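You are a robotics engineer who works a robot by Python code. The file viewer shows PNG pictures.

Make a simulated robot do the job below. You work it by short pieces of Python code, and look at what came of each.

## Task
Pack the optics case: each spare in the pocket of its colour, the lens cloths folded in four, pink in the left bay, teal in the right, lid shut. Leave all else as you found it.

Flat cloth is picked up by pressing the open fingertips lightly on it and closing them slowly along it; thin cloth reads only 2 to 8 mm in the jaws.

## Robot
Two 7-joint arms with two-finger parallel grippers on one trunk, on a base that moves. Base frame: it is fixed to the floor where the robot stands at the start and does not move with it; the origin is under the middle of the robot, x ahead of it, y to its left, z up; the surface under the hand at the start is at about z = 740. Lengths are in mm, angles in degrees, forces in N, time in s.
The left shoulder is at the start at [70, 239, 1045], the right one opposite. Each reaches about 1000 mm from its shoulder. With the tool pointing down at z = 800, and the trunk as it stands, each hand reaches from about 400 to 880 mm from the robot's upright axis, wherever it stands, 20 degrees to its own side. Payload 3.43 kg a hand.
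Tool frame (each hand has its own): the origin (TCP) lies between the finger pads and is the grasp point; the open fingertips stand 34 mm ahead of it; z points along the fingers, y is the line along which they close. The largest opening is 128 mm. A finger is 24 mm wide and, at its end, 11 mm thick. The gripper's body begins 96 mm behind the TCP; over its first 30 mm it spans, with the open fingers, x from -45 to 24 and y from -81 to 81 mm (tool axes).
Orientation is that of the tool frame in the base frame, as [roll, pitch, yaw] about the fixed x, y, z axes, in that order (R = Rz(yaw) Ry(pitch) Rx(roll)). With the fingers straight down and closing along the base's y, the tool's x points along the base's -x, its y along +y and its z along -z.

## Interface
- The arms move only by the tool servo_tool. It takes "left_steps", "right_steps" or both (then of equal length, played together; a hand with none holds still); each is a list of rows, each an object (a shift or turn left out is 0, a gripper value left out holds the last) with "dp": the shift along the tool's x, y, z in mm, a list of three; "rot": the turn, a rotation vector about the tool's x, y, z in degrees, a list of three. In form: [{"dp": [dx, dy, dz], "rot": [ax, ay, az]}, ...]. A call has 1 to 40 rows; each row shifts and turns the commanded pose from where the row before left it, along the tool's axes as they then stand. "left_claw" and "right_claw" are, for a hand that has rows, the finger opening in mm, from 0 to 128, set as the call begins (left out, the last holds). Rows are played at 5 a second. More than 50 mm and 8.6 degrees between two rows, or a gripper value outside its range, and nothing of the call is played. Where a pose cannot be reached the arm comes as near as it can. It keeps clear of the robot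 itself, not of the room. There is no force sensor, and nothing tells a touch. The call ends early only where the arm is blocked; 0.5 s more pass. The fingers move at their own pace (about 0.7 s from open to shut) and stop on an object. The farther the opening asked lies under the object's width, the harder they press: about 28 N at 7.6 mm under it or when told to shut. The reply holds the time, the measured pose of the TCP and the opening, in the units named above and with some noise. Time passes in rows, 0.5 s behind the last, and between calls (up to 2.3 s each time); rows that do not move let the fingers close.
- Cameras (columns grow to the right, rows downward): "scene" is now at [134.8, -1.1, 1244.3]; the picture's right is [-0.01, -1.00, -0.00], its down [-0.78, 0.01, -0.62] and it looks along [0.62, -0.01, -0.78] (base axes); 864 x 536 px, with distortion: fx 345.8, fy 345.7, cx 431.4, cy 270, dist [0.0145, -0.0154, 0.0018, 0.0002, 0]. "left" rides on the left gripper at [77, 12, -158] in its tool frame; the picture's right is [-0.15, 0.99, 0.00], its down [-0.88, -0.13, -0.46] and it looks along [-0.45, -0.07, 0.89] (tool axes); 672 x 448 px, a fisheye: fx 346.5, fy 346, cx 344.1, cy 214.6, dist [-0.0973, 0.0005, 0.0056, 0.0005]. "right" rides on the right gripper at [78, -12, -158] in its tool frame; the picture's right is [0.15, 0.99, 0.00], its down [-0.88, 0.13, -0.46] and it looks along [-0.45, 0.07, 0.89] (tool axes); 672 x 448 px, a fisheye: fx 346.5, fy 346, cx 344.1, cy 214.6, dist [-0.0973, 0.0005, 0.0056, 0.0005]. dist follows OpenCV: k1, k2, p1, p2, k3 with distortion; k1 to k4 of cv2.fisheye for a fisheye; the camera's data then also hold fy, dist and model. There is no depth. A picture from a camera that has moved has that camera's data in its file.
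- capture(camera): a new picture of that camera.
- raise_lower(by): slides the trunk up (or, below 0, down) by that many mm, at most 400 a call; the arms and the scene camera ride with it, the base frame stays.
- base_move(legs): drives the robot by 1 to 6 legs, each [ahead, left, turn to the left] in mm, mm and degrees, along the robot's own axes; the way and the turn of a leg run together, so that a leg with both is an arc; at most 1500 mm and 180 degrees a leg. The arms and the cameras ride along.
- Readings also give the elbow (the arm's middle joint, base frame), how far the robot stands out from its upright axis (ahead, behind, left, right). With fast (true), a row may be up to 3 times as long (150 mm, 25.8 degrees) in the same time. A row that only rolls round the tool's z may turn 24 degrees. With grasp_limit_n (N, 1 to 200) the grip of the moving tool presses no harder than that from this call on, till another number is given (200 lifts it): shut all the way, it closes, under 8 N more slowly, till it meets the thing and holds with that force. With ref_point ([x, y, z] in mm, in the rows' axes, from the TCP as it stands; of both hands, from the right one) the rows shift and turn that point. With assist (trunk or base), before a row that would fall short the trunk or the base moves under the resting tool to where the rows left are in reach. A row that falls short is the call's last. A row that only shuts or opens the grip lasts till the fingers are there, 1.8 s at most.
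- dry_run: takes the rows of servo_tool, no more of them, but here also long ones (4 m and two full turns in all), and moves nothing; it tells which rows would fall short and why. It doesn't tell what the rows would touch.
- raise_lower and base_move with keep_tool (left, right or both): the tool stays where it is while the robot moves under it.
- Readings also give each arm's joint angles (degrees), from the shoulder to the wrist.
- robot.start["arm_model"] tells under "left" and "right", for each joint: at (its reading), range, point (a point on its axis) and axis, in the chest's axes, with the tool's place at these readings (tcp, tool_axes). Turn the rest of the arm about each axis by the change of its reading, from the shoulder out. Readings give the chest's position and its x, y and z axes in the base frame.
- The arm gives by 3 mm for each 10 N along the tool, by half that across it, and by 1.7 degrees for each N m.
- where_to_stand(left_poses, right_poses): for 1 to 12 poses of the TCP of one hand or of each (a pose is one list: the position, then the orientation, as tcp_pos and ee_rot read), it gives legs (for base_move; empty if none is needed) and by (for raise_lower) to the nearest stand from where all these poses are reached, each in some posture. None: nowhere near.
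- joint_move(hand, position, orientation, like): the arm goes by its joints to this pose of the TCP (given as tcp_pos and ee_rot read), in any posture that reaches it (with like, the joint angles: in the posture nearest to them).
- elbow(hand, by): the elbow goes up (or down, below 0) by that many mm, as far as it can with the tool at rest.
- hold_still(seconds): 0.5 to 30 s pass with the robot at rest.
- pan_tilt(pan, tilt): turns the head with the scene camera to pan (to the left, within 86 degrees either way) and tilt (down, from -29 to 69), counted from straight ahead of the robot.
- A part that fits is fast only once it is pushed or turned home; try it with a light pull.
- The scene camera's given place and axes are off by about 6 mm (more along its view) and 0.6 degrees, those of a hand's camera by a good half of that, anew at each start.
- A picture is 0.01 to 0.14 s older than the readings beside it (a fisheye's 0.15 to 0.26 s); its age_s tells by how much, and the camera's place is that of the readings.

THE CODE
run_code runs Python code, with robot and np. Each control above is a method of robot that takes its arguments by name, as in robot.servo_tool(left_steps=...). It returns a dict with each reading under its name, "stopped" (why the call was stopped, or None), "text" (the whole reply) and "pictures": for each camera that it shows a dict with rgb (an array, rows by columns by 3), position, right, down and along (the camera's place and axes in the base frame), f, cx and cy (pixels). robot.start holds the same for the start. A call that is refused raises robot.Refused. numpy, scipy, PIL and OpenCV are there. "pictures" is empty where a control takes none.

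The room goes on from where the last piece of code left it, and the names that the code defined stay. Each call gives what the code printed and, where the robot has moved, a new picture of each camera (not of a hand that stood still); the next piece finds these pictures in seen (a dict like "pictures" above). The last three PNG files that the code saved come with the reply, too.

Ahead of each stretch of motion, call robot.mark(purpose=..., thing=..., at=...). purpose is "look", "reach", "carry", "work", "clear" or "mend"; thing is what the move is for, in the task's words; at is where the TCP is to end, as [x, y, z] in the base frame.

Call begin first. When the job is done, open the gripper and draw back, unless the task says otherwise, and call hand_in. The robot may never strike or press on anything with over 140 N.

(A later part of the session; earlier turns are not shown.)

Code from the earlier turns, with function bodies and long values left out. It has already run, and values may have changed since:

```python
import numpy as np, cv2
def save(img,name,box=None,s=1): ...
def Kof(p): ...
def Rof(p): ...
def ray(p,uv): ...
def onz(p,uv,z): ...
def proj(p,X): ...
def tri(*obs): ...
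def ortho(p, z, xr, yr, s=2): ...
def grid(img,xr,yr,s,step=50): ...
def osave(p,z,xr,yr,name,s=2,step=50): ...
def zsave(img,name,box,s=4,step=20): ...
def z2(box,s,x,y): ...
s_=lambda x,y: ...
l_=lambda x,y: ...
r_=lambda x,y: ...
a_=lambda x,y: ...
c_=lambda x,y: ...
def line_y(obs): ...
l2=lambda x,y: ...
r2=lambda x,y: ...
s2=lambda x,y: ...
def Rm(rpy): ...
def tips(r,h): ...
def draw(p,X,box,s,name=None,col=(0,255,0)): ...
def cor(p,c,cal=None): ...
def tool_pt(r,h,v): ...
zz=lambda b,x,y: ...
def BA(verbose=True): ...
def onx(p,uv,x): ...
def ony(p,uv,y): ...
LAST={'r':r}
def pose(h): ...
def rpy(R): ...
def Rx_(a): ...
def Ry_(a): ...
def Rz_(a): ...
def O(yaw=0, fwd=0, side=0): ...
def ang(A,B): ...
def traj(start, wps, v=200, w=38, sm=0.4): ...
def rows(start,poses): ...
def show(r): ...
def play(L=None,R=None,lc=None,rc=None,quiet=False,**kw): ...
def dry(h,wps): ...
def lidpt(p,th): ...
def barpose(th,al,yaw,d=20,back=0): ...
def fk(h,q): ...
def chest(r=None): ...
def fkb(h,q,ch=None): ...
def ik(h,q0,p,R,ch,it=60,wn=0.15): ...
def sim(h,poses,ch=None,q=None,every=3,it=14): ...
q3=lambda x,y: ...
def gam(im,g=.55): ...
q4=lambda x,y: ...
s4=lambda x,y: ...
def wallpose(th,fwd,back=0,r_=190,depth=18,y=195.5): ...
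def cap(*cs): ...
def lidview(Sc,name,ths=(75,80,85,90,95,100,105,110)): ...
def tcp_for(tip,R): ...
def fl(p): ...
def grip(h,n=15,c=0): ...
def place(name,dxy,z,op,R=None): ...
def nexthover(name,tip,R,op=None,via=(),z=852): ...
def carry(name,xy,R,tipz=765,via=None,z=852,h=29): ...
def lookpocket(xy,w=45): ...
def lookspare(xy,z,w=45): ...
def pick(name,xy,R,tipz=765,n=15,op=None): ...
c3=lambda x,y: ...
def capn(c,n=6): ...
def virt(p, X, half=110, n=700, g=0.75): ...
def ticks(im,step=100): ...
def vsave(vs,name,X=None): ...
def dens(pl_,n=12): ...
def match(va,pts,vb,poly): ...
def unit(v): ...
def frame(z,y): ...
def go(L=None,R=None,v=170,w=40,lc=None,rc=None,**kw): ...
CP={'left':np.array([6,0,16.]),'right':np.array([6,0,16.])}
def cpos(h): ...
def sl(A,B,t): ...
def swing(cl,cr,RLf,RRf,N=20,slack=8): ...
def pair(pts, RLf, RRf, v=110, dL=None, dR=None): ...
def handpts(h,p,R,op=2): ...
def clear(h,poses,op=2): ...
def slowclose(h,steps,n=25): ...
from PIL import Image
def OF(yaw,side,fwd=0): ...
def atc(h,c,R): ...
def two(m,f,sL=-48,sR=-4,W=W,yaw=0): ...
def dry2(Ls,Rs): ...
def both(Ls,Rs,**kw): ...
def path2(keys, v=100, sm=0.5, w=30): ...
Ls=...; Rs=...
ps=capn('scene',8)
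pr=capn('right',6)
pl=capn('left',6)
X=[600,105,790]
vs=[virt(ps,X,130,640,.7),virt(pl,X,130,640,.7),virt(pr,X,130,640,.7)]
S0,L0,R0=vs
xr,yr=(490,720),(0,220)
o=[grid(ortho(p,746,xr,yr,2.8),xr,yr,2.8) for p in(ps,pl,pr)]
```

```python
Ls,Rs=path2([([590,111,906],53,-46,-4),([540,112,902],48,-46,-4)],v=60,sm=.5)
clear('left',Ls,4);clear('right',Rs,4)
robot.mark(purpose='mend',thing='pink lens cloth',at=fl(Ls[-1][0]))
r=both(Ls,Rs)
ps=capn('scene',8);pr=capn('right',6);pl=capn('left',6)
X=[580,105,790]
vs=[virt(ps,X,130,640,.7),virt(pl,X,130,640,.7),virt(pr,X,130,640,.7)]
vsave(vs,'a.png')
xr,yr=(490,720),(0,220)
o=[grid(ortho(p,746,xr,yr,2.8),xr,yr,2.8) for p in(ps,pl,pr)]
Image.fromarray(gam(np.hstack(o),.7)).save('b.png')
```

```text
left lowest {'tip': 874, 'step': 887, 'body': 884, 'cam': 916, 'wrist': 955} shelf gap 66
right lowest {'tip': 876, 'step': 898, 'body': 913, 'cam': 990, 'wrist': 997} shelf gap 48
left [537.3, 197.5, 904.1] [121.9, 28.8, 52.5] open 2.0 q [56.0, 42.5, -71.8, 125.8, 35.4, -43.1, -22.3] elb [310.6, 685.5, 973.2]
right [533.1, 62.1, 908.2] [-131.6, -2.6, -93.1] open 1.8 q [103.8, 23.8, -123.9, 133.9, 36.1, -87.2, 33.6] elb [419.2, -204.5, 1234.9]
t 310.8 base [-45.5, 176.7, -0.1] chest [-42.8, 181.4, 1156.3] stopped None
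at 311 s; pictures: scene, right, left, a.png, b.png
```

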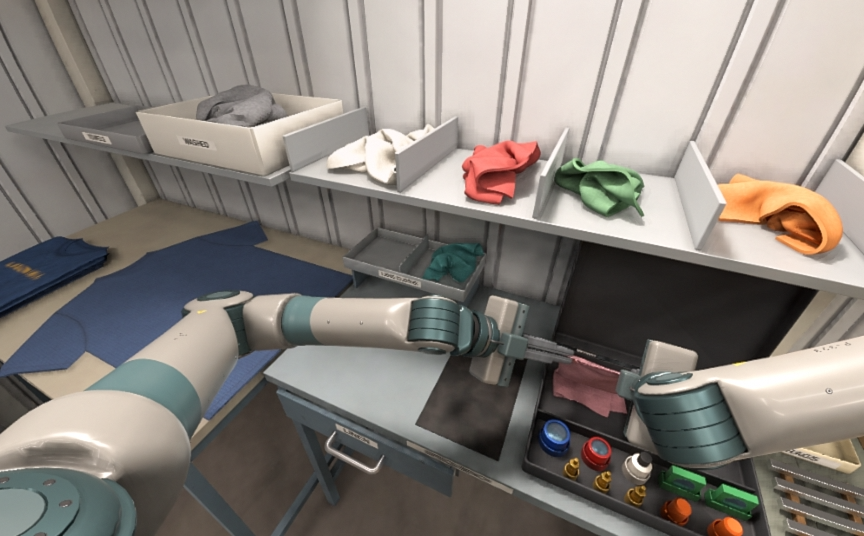

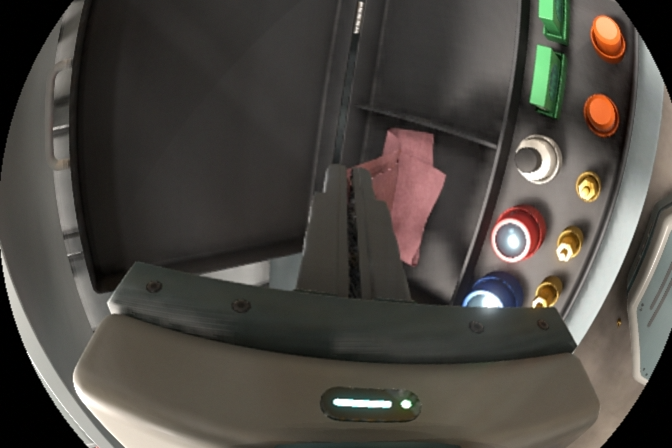

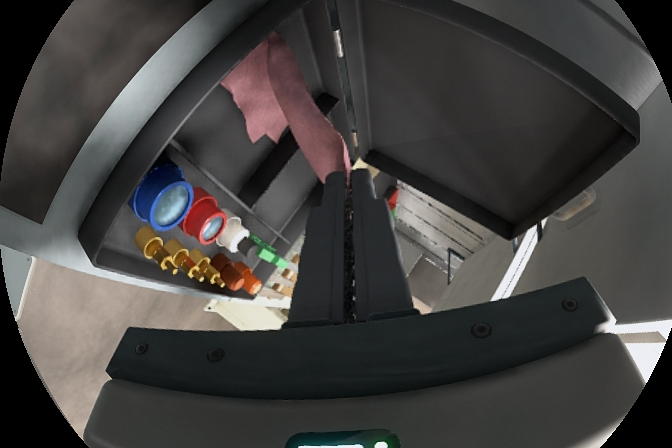

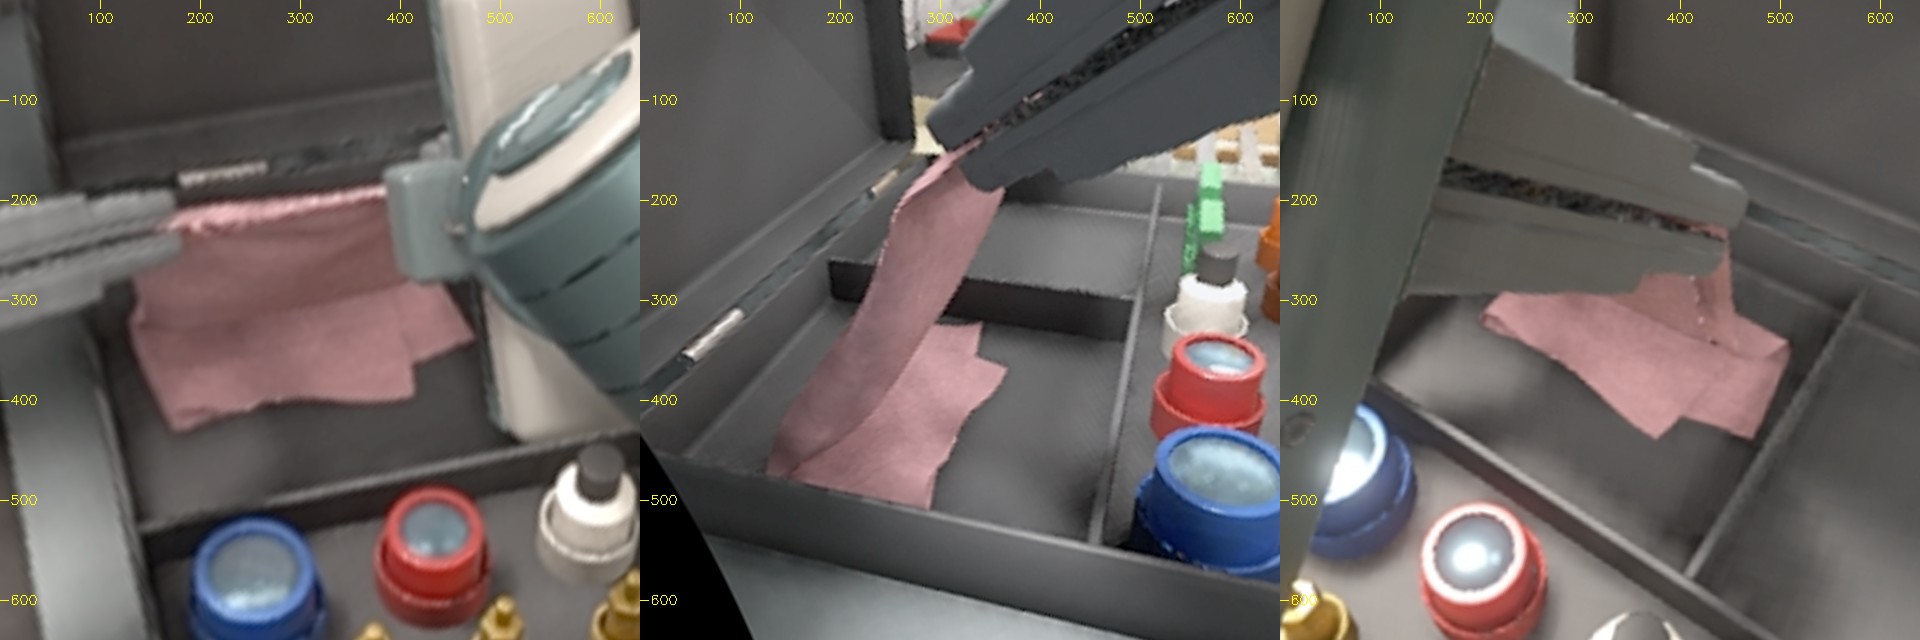

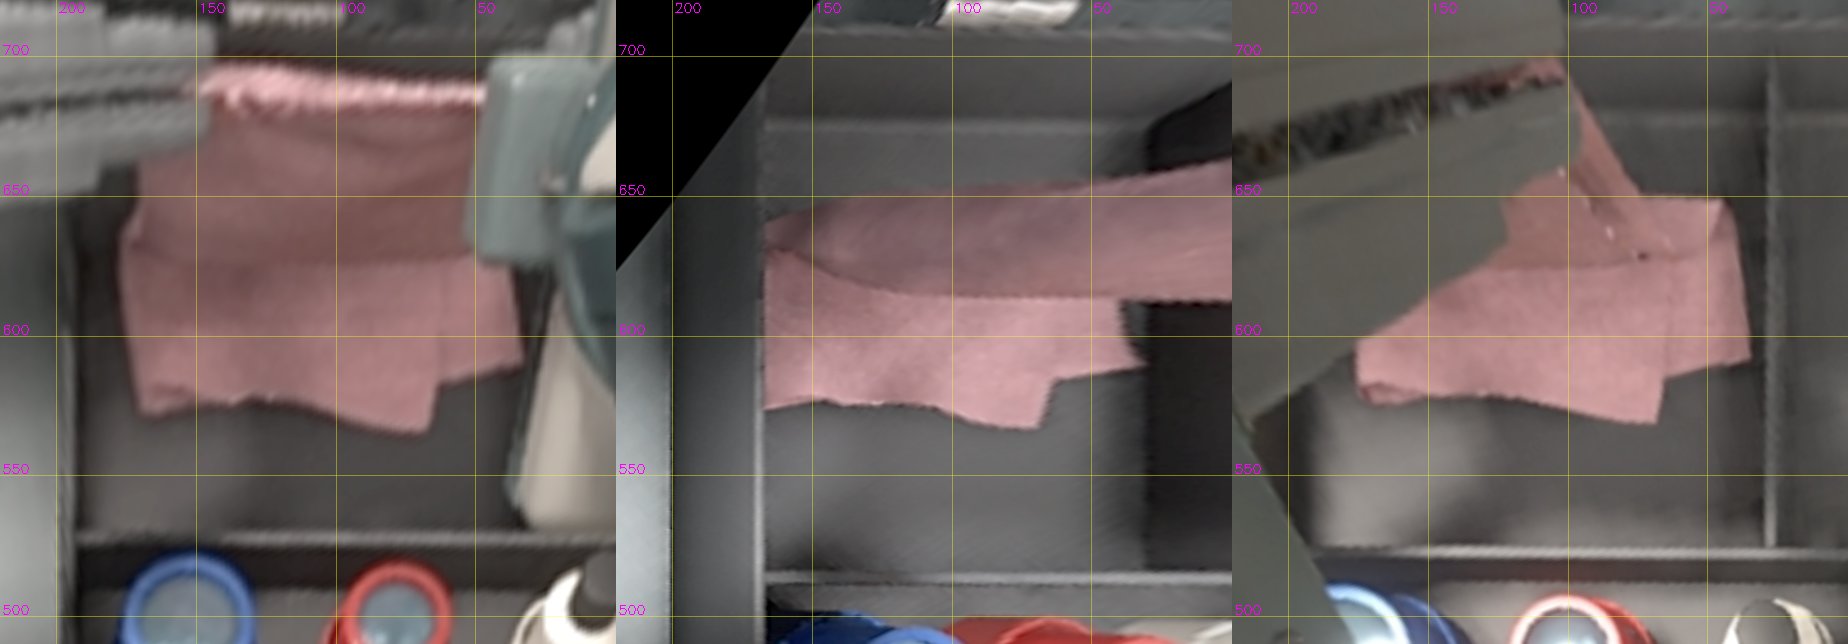

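```python
xr,yr=(300,460),(180,720)
Image.fromarray(gam(grid(ortho(ps,740,xr,yr,3),xr,yr,3),.8)).save('b.png')
v=virt(ps,[370,380,700],150,800,.8);vsave([v],'a.png',[[374,340,740],[374,340,715],[374,340,700],[360,340,700]])
```

```text
at 311 s; pictures: b.png, a.png
```

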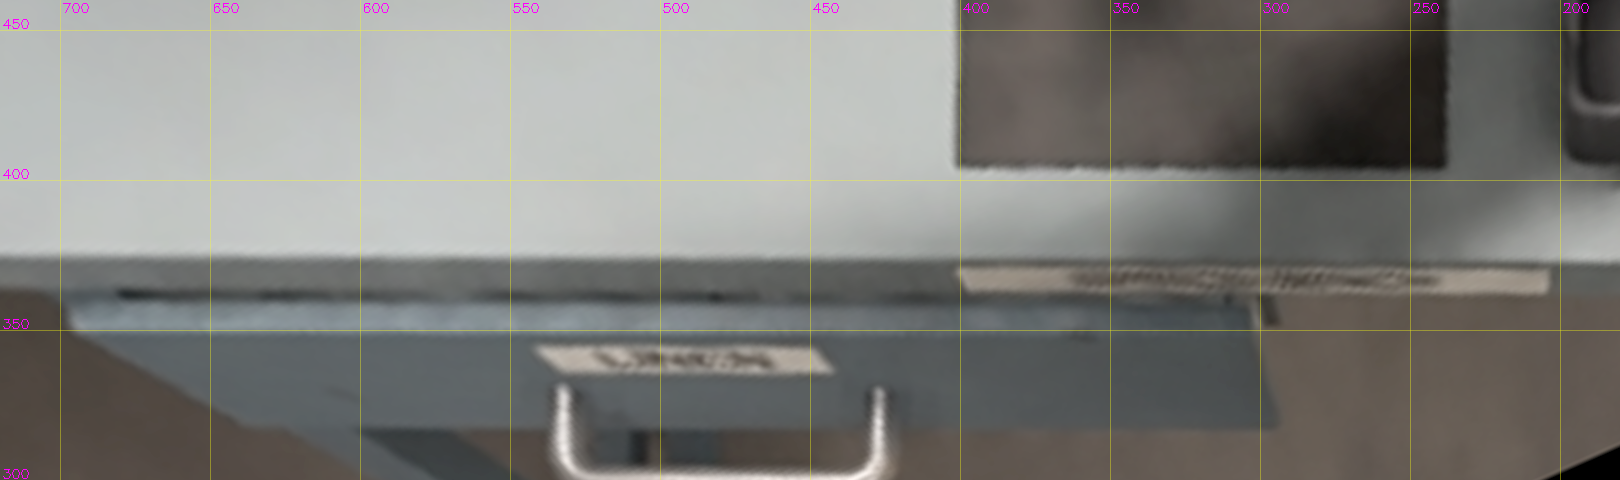

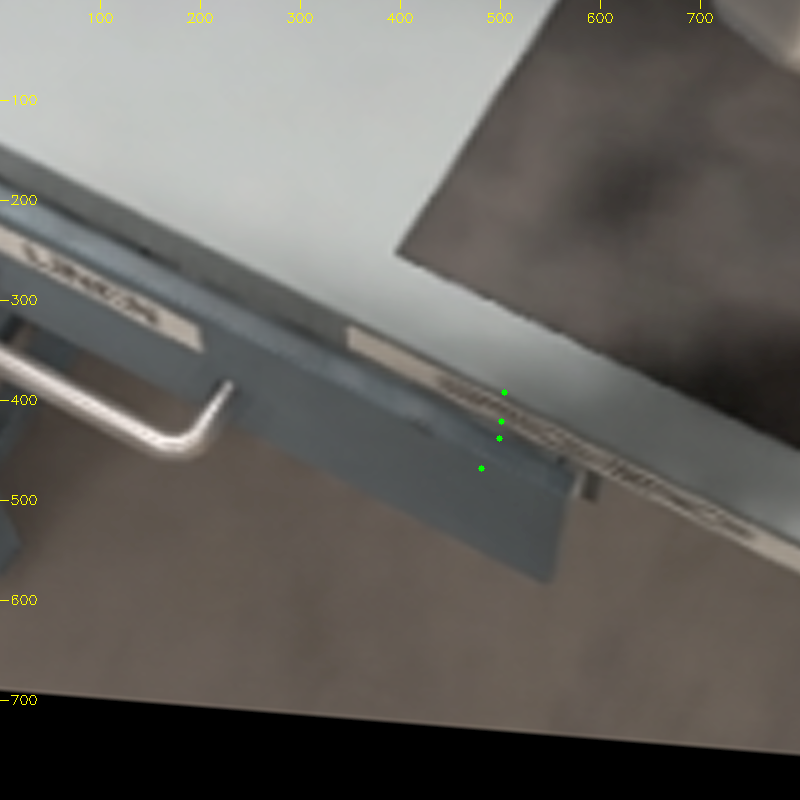

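```python
def simq(h,poses,dz=0,q=None,verbose=True,base=(0,0)):
    c,C=chest();ch=(c+[base[0],base[1],dz],C);q=np.array(LAST['r'][h+'_joint angles']) if q is None else q
    prev=fkb(h,q,ch)[:2];out=[]
    for p,R in poses:
        n=int(max(np.linalg.norm(p-prev[0])/40,ang(prev[1],R)/10,1))+1
        for i in range(1,n+1):
            q,e,a,pts=ik(h,q,prev[0]+(p-prev[0])*i/n,sl(prev[1],R,i/n),ch,it=25)
        prev=(p,R);out.append(q)
        if verbose: print(h[0],p.round(),'q',q.round(),'err',round(e),round(a),'elb',pts[3].round(),'wr',pts[5].round())
    return out
CP0=dict(CP)
for yc,dz in((400,0),(470,0)):
    print('yc',yc,'dz',dz)
    ch=[two([515,112,1045],42),two([420,300,1035],28),two([325,yc,1020],12),two([322,yc,940],12),two([420,yc,900],22),two([520,yc,830],28),two([545,yc,778],22,sL=-36)]
    for k,h in enumerate(('left','right')):
        fr=[(tcp_for([430,yc+(1-2*k)*90,860],OF(-90+180*k,-25+45*k,50)),OF(-90+180*k,-25+45*k,50)),(tcp_for([362,yc+(1-2*k)*55,742],OF(-90+180*k,-25+45*k,80)),OF(-90+180*k,-25+45*k,80))]
        simq(h,[c[k] for c in ch]+fr,dz)
```

```text
yc 400 dz 0
l [ 513.  197. 1048.] q [ 71.  43. -65. 131.  59. -54. -20.] err 0 0 elb [ 345.  689. 1063.] wr [ 407.  373. 1165.]
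l [ 418.  385. 1038.] q [ 65.  76. -58. 137. 101. -47. -46.] err 0 0 elb [ 148.  830. 1119.] wr [ 344.  561. 1178.]
l [ 324.  485. 1024.] q [ 60.  97. -59. 135. 131. -54. -69.] err 0 0 elb [  11.  849. 1184.] wr [ 291.  661. 1178.]
l [321. 485. 944.] q [ 56.  96. -71. 135. 125. -44. -77.] err 0 0 elb [  18.  850. 1173.] wr [ 288.  661. 1098.]
l [419. 485. 903.] q [ 50.  85. -66. 124. 119. -39. -84.] err 0 0 elb [  85.  845. 1122.] wr [ 360.  661. 1050.]
l [518. 485. 833.] q [ 35.  69. -49. 106. 112. -44. -92.] err 0 0 elb [ 145.  810. 1021.] wr [444. 661. 973.]
l [542. 484. 786.] q [ 40.  63. -54. 104.  91. -50. -72.] err 0 0 elb [ 179.  790. 1002.] wr [470. 623. 963.]
l [406. 504. 880.] q [ 15.  91. -48. 143.  13. -27.  -8.] err 0 0 elb [  49.  850. 1147.] wr [ 243.  604. 1017.]
l [332. 469. 747.] q [ -7.  71. -64. 126. -88. -47.  40.] err 0 0 elb [ 18. 817. 990.] wr [121. 569. 784.]
r [ 509.   61. 1052.] q [ 115.   31. -104.  135.   64.  -89.   17.] err 0 0 elb [ 375. -250. 1309.] wr [ 351.   78. 1227.]
r [ 416.  249. 1043.] q [ 120.    2. -100.  121.   89.  -84.   29.] err 0 0 elb [ 396.  -39. 1368.] wr [ 305.  266. 1251.]
r [ 323.  349. 1029.] q [117. -12. -94. 109. 104. -83.  28.] err 0 0 elb [ 391.   59. 1343.] wr [ 274.  366. 1259.]
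r [320. 349. 949.] q [108. -14. -99. 111.  94. -82.  34.] err 0 0 elb [ 413.   75. 1278.] wr [ 271.  366. 1179.]
r [416. 349. 909.] q [ 101.  -12. -104.  105.   79.  -85.   29.] err 0 0 elb [ 429.   60. 1230.] wr [ 328.  366. 1127.]
r [516. 349. 838.] q [  88.   -9. -105.   92.   61.  -86.   17.] err 0 0 elb [ 440.   40. 1132.] wr [ 405.  366. 1046.]
r [541. 349. 787.] q [  80.   -8. -101.   82.   59.  -85.    6.] err 0 0 elb [ 433.   35. 1074.] wr [ 453.  366. 1005.]
r [406. 298. 881.] q [  81.    2. -109.  133.   20. -100.   34.] err 0 0 elb [ 445.  -42. 1081.] wr [ 236.  218. 1023.]
r [331. 333. 748.] q [ 14.   8. -91. 111. -62. -77. -12.] err 0 0 elb [129. -82. 741.] wr [112. 253. 786.]
yc 470 dz 0
l [ 513.  197. 1048.] q [ 71.  43. -65. 131.  59. -54. -20.] err 0 0 elb [ 345.  689. 1063.] wr [ 407.  373. 1165.]
l [ 418.  385. 1038.] q [ 65.  76. -58. 137. 101. -47. -46.] err 0 0 elb [ 148.  830. 1119.] wr [ 344.  561. 1178.]
l [ 324.  555. 1024.] q [ 66. 102. -67. 127. 138. -62. -83.] err 0 0 elb [ -26.  846. 1192.] wr [ 291.  731. 1178.]
l [321. 555. 944.] q [ 70. 101. -84. 126. 133. -54. -90.] err 0 0 elb [ -19.  848. 1176.] wr [ 288.  731. 1098.]
l [419. 555. 903.] q [  63.   90.  -81.  116.  133.  -45. -101.] err 0 0 elb [  57.  849. 1145.] wr [ 360.  731. 1050.]
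l [518. 555. 833.] q [  36.   73.  -51.   98.  125.  -48. -106.] err 0 0 elb [ 128.  823. 1048.] wr [444. 731. 973.]
l [542. 554. 786.] q [ 38.  67. -51.  97. 102. -52. -85.] err 0 0 elb [ 157.  806. 1020.] wr [470. 693. 963.]
l [406. 574. 880.] q [ 39.  99. -74. 135.  17. -12. -13.] err 0 0 elb [  10.  849. 1189.] wr [ 243.  674. 1017.]
l [332. 539. 747.] q [ 18.  80. -94. 121. -94. -57.  56.] err 0 0 elb [  56.  836. 1052.] wr [121. 639. 784.]
r [ 509.   61. 1052.] q [ 115.   31. -104.  135.   64.  -89.   17.] err 0 0 elb [ 375. -250. 1309.] wr [ 351.   78. 1227.]
r [ 416.  249. 1043.] q [ 120.    2. -100.  121.   89.  -84.   29.] err 0 0 elb [ 396.  -39. 1368.] wr [ 305.  266. 1251.]
r [ 323.  419. 1029.] q [116. -20. -93.  96. 104. -85.  25.] err 0 0 elb [ 374.  120. 1327.] wr [ 274.  436. 1259.]
r [320. 419. 949.] q [106. -22. -97.  98.  95. -84.  30.] err 0 0 elb [ 394.  131. 1260.] wr [ 271.  436. 1179.]
r [416. 419. 909.] q [  99.  -20. -102.   92.   79.  -87.   24.] err 0 0 elb [ 411.  118. 1209.] wr [ 328.  436. 1127.]
r [516. 419. 838.] q [  84.  -18. -102.   79.   59.  -88.   12.] err 0 0 elb [ 417.  104. 1111.] wr [ 405.  436. 1046.]
r [541. 419. 787.] q [ 76. -18. -98.  68.  57. -86.   1.] err 0 0 elb [ 407.  105. 1058.] wr [ 453.  436. 1005.]
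r [406. 368. 881.] q [  80.   -7. -107.  123.   23.  -99.   32.] err 0 0 elb [ 437.   21. 1076.] wr [ 236.  288. 1023.]
r [331. 403. 748.] q [ 16.  -2. -92. 102. -61. -78. -11.] err 0 0 elb [136. -12. 745.] wr [112. 323. 786.]
at 311 s; pictures: none, as the robot has not moved
```

```python
Ls,Rs=path2([([540,112,980],47,-46,-4),([528,118,1050],42,-46,-4),([490,290,1040],34,-48,-4),([335,400,1025],12,-48,-4),([325,400,955],12,-48,-4,90)],v=130,sm=.7)
clear('left',Ls,4);clear('right',Rs,4);print(len(Ls))
robot.mark(purpose='mend',thing='pink lens cloth',at=fl(Ls[-1][0]))
r=both(Ls,Rs)
ps=capn('scene',8);pr=capn('right',6);pl=capn('left',6)
X=[350,400,780]
vs=[virt(ps,X,150,640,.8),virt(pl,X,150,640,.8),virt(pr,X,150,640,.8)]
vsave(vs,'a.png')
```

```text
left lowest {'tip': 877, 'step': 890, 'body': 890, 'cam': 919, 'wrist': 969} shelf gap 36
right lowest {'tip': 879, 'step': 901, 'body': 925, 'cam': 1003, 'wrist': 1020} shelf gap 48
28
left [323.1, 486.0, 963.0] [163.3, 46.5, 78.0] open 2.0 q [60.2, 96.3, -69.2, 135.8, 125.6, -47.6, -72.9] elb [16.1, 850.4, 1173.6]
right [324.0, 351.9, 964.5] [-168.3, -4.0, -91.3] open 1.8 q [111.8, -13.5, -98.6, 110.5, 97.5, -79.8, 32.6] elb [404.9, 73.4, 1303.9]
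t 316.8 base [-45.5, 176.7, -0.1] chest [-44.3, 183.9, 1154.3] stopped None
at 317 s; pictures: scene, right, left, a.png
```

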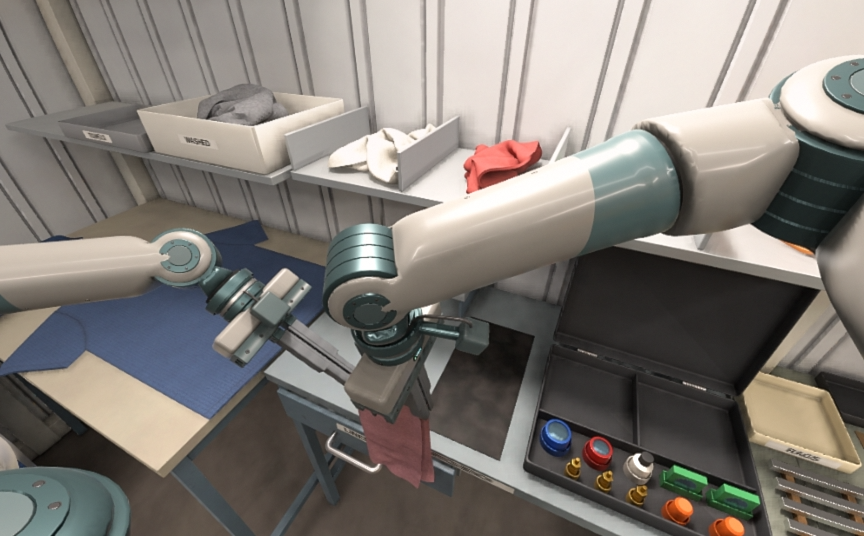

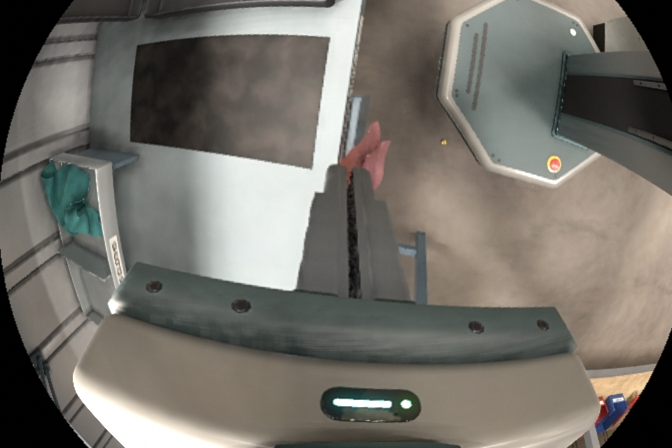

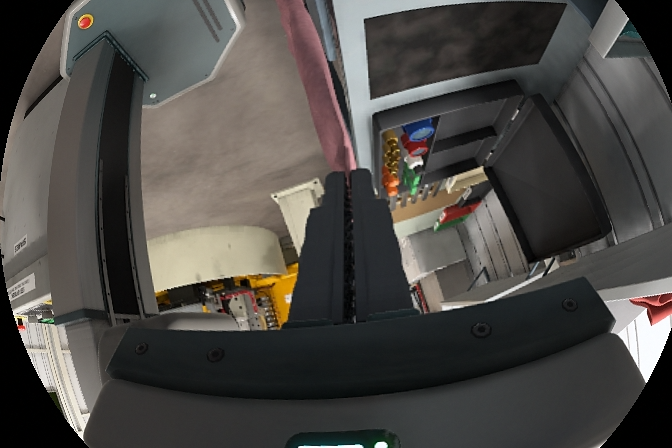

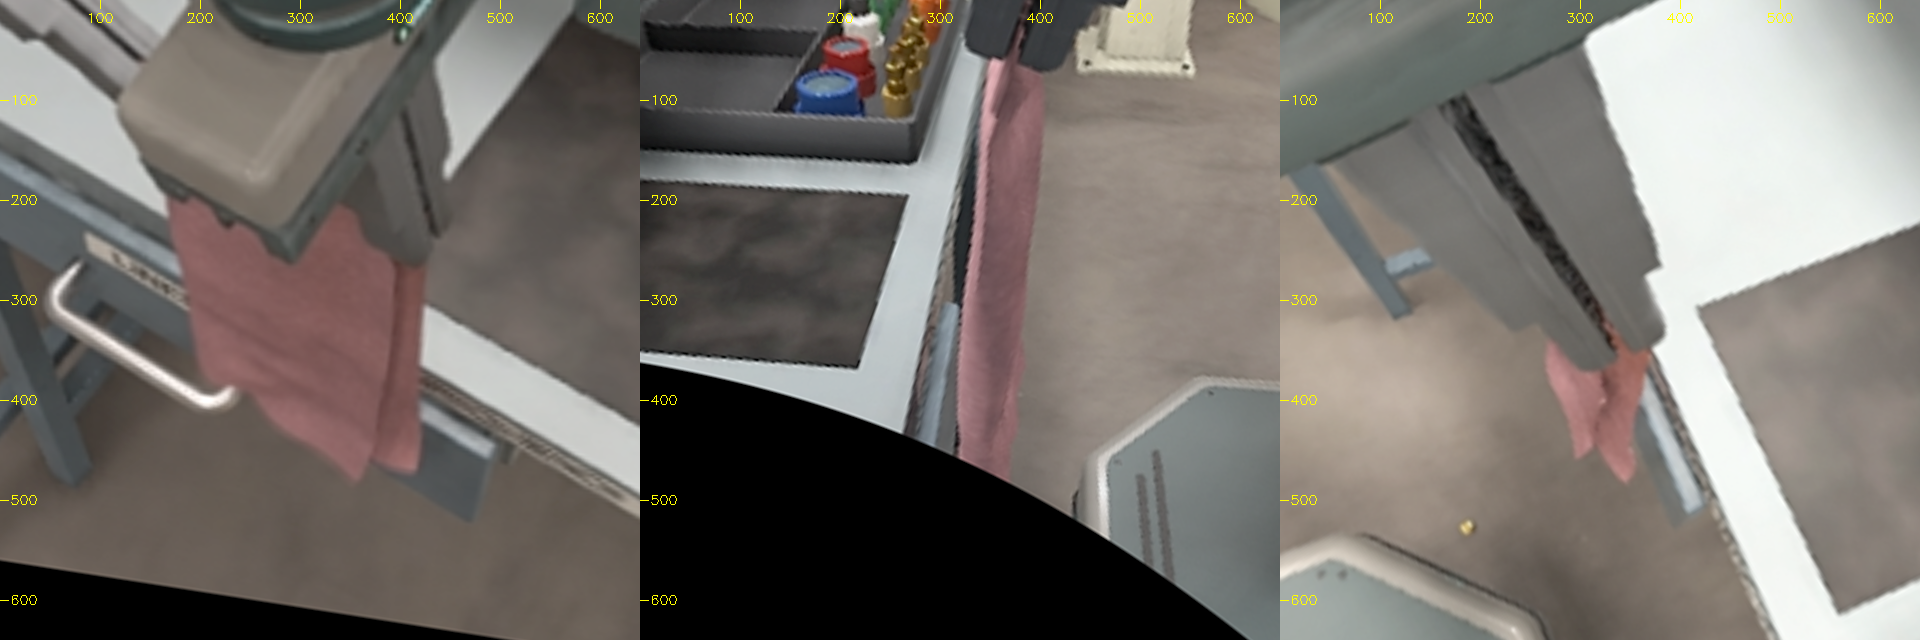

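```python
Ls,Rs=path2([([365,400,935],15,-48,-4),([437,400,902],22,-48,-4),([500,400,850],27,-45,-4),([523,400,820],27,-42,-4)],v=100,sm=.5)
clear('left',Ls,4);clear('right',Rs,4);print(len(Ls))
robot.mark(purpose='mend',thing='pink lens cloth',at=fl(Ls[-1][0]))
r=both(Ls,Rs)
ps=capn('scene',8);pr=capn('right',6);pl=capn('left',6)
X=[430,400,760]
vs=[virt(ps,X,150,640,.8),virt(pl,X,150,640,.8),virt(pr,X,150,640,.8)]
vsave(vs,'a.png')
xr,yr=(310,580),(290,510)
o=[grid(ortho(p,743,xr,yr,2.8),xr,yr,2.8) for p in(ps,pl,pr)]
Image.fromarray(gam(np.hstack(o),.8)).save('b.png')
```

```text
left lowest {'tip': 790, 'step': 814, 'body': 843, 'cam': 857, 'wrist': 933} shelf gap 98
right lowest {'tip': 791, 'step': 826, 'body': 881, 'cam': 956, 'wrist': 990} shelf gap 92
15
left [520.5, 483.1, 825.9] [145.6, 36.5, 67.6] open 2.0 q [58.7, 72.0, -78.9, 109.8, 107.3, -34.4, -82.4] elb [167.3, 812.3, 1075.5]
right [520.6, 350.0, 827.2] [-153.1, -3.6, -91.6] open 1.8 q [97.6, -12.9, -116.7, 91.2, 70.6, -73.0, 21.8] elb [430.9, 67.9, 1193.0]
t 320.6 base [-45.5, 176.7, -0.1] chest [-42.0, 183.4, 1156.2] stopped None
at 321 s; pictures: scene, right, left, a.png, b.png
```

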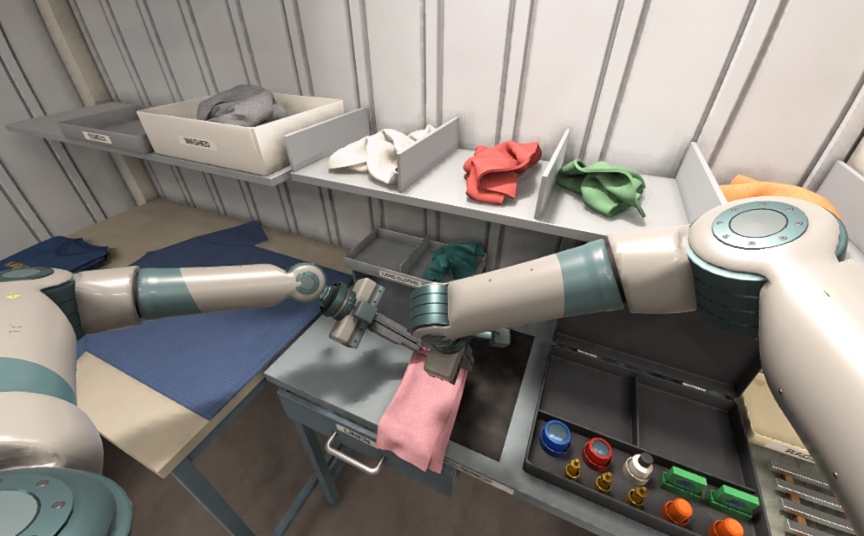

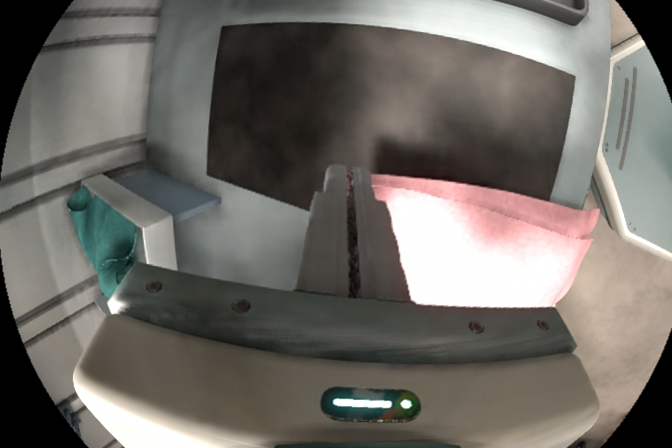

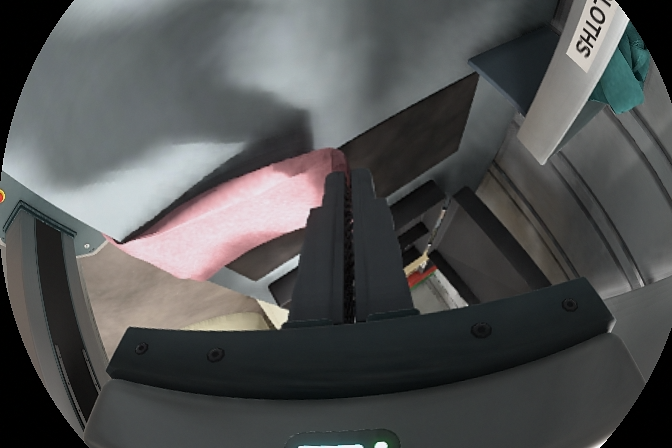

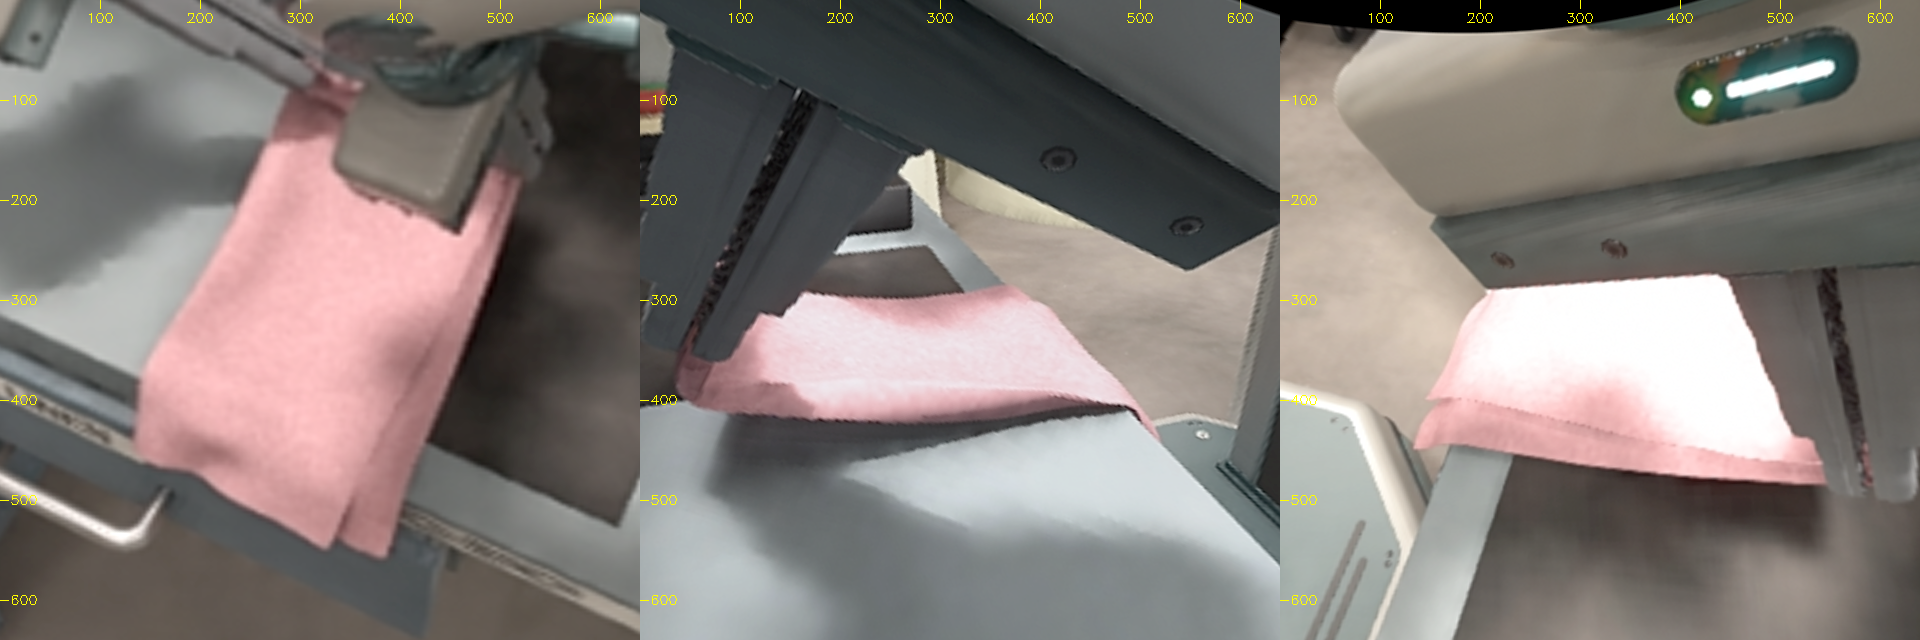

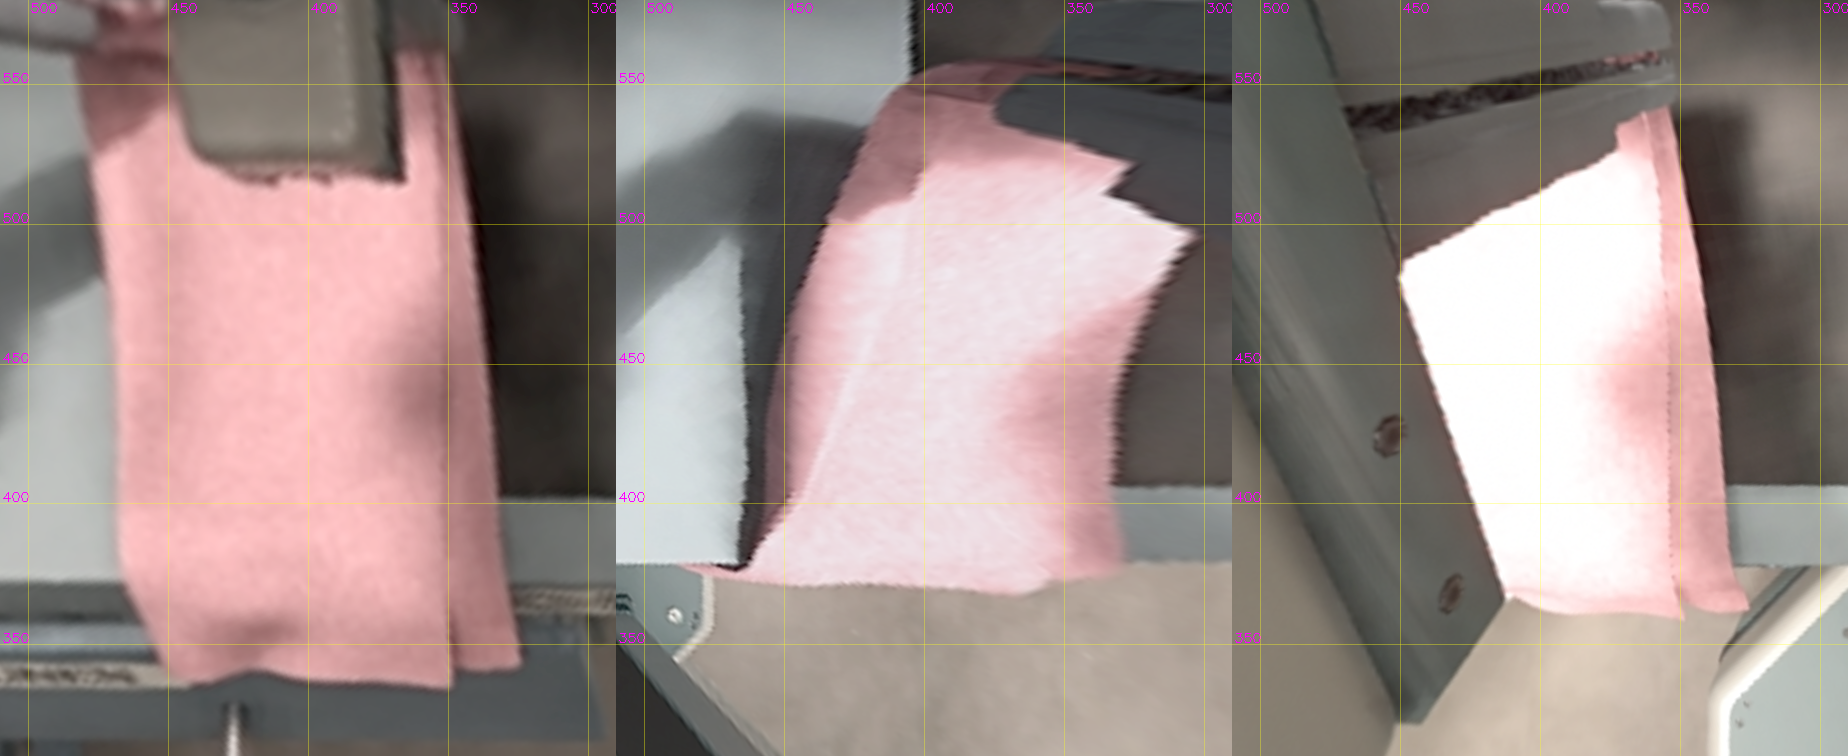

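```python
S0,L0,R0=vs
print('T',tri((S0,(330,548)),(R0,(147,399))));print('B',tri((S0,(387,557)),(R0,(134,448))))
print('fold',tri((S0,(136,457)),(L0,(519,440))))
print(cpos('left'),cpos('right'))
```

```text
T (array([347.3, 354.8, 713.8]), [1.6, 1.6])
B (array([353. , 328.4, 718.6]), [1.4, 1.4])
fold (array([349.3, 456. , 712.3]), [2.0, 2.0])
[523.3 458.6 820.3] [524.9 340.3 818.9]
at 321 s; pictures: none, as the robot has not moved
```

```python
Ls,Rs=path2([([535,400,817],28,-42,-4,40),([508,400,830],33,-42,-4),([472,400,846],42,-42,-4),([425,400,832],52,-42,-4),([378,400,792],62,-42,-4)],v=70,sm=.4)
clear('left',Ls,4);clear('right',Rs,4);print(len(Ls))
qs=simq('left',[Ls[-1],two([349,400,772],72,-42)[0]]);qs=simq('right',[Rs[-1],two([349,400,772],72,-42)[1]])
robot.mark(purpose='work',thing='pink lens cloth',at=fl(Ls[-1][0]))
r=both(Ls,Rs)
ps=capn('scene',8);pr=capn('right',6);pl=capn('left',6)
X=[410,400,760]
vs=[virt(ps,X,120,640,.8),virt(pl,X,120,640,.8),virt(pr,X,120,640,.8)]
vsave(vs,'a.png')
```

```text
left lowest {'tip': 768, 'step': 775, 'body': 761, 'cam': 805, 'wrist': 829} shelf gap 101
right lowest {'tip': 769, 'step': 781, 'body': 782, 'cam': 857, 'wrist': 858} shelf gap 106
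17
l [372. 484. 795.] q [  22.   85.  -76.  128.   82.   19. -101.] err 0 0 elb [  58.  847. 1094.] wr [218. 642. 877.]
l [343. 485. 774.] q [  11.   82.  -75.  124.   72.   32. -105.] err 0 0 elb [  50.  843. 1070.] wr [176. 643. 828.]
r [370. 350. 796.] q [  78.  -23. -126.  108.   35. -115.   54.] err 32 3 elb [ 395.  135. 1057.] wr [188. 352. 902.]
r [340. 349. 775.] q [  71.  -23. -135.  104.   30. -115.   60.] err 83 11 elb [ 379.  131. 1007.] wr [169. 328. 829.]
NOT RUN right hand would fall short: row 15, 16 (row 15: joint 2, 6 at its end (1 is at the shoulder); short by 12.0 mm and 2.0 degrees; the last pose is in reach with the trunk moved by 50.0 mm; with assist the robot looks for a place from which the rows are in reach)
at 321 s; pictures: scene, a.png
```

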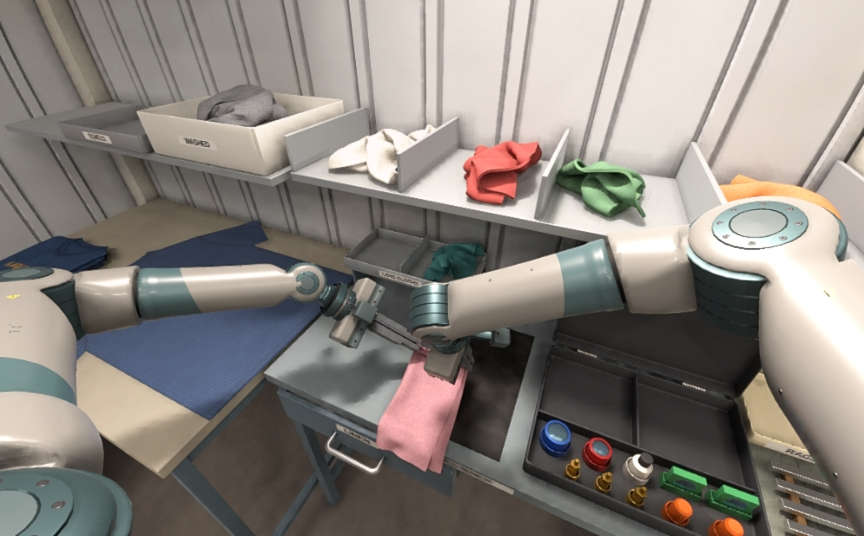

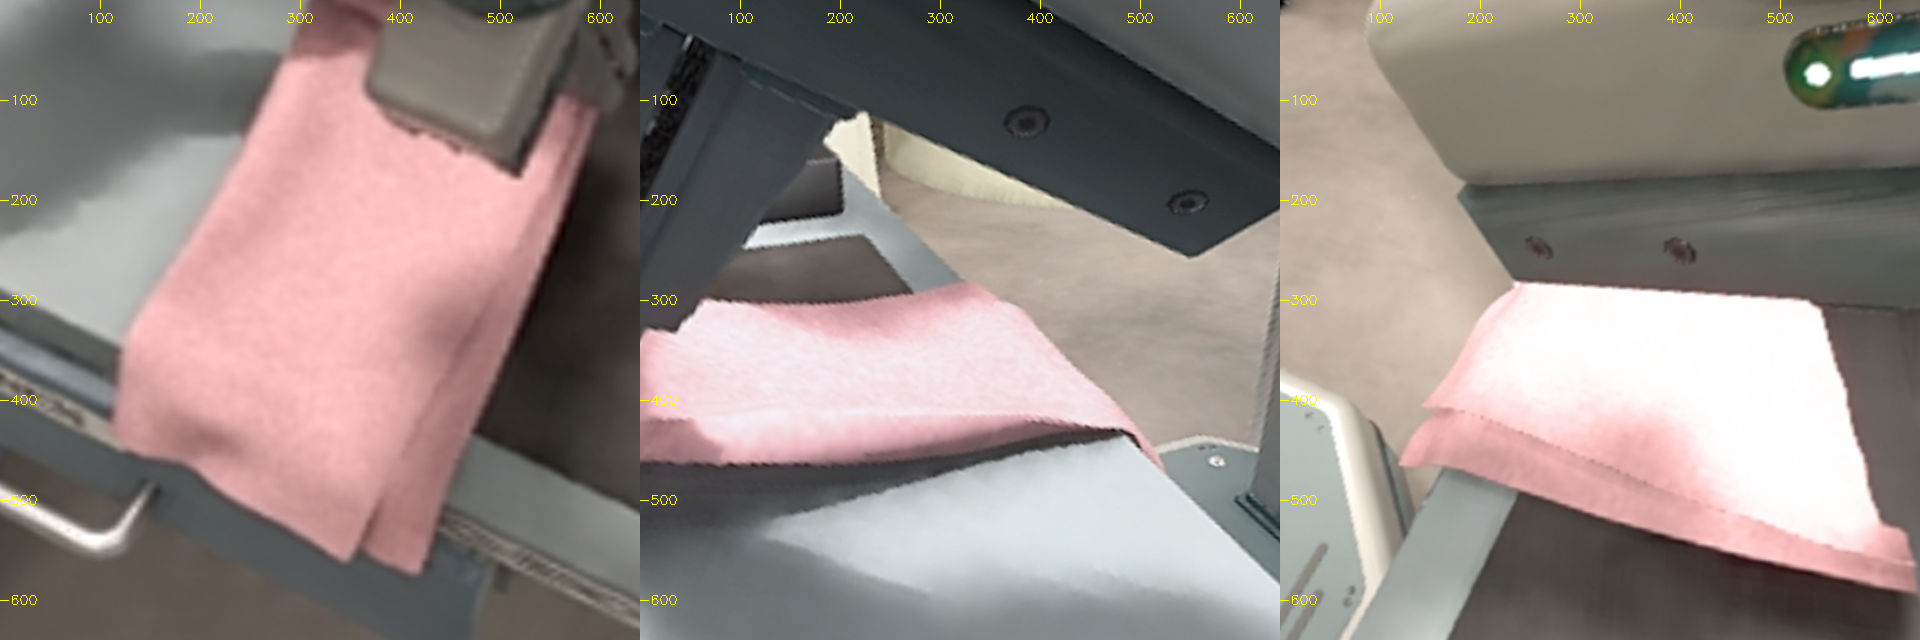

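```python
def foldpath(sR1,sR2,f2): 
    return path2([([535,400,817],28,-42,-4,40),([508,400,830],33,-42,0),([472,400,846],40,-42,sR1*.4),([425,400,832],48,-42,sR1*.75),([378,400,792],f2-6,-42,sR1)],v=70,sm=.4)
for sR1,f2 in((12,62),(18,66),(22,70)):
    Ls,Rs=foldpath(sR1,sR1,f2)
    e=[two([349,400,772],f2,-42,sR1),two([318,400,775],f2+4,-35,22),two([322,400,735],82,-22,22,W=90),two([350,400,735],82,-22,22,W=90)]
    print(sR1,f2,dry2(Ls+[c[0] for c in e],Rs+[c[1] for c in e]))
```

```text
12 62 every row is in reach
18 66 every row is in reach
22 70 every row is in reach
at 321 s; pictures: scene
```

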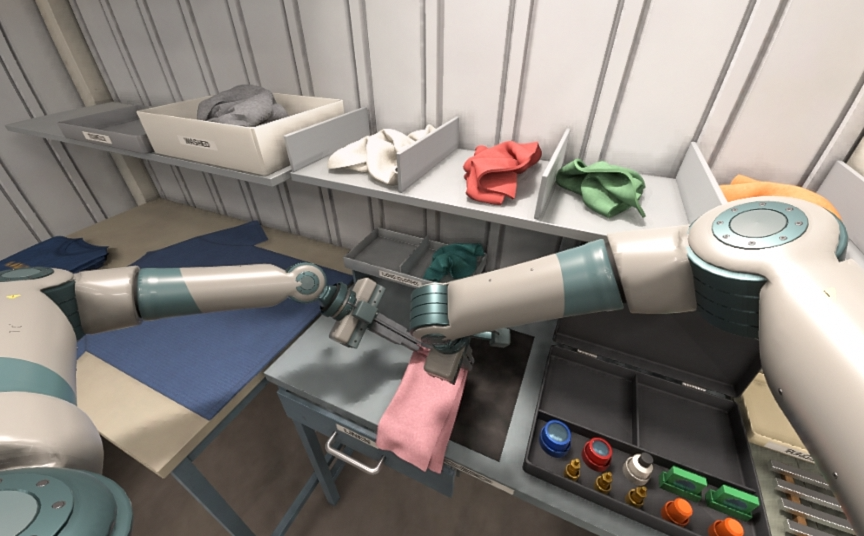

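```python
Ls,Rs=foldpath(12,12,62)
robot.mark(purpose='work',thing='pink lens cloth',at=fl(Ls[-1][0]))
r=both(Ls,Rs)
ps=capn('scene',8);pr=capn('right',6);pl=capn('left',6)
X=[410,400,760]
vs=[virt(ps,X,120,640,.8),virt(pl,X,120,640,.8),virt(pr,X,120,640,.8)]
vsave(vs,'a.png')
```

```text
left [372.3, 482.7, 795.6] [116.5, 21.9, 52.9] open 2.0 q [-28.6, 79.1, -16.2, 129.4, 57.3, 1.3, -72.7] elb [6.4, 836.3, 1059.8]
right [368.2, 348.2, 800.6] [-123.4, 6.9, -80.0] open 1.8 q [79.8, -17.9, -124.9, 119.9, 22.3, -108.3, 50.7] elb [412.9, 99.4, 1064.3]
t 325.4 base [-45.5, 176.7, -0.1] chest [-46.1, 184.0, 1154.8] stopped None
at 326 s; pictures: scene, right, left, a.png
```

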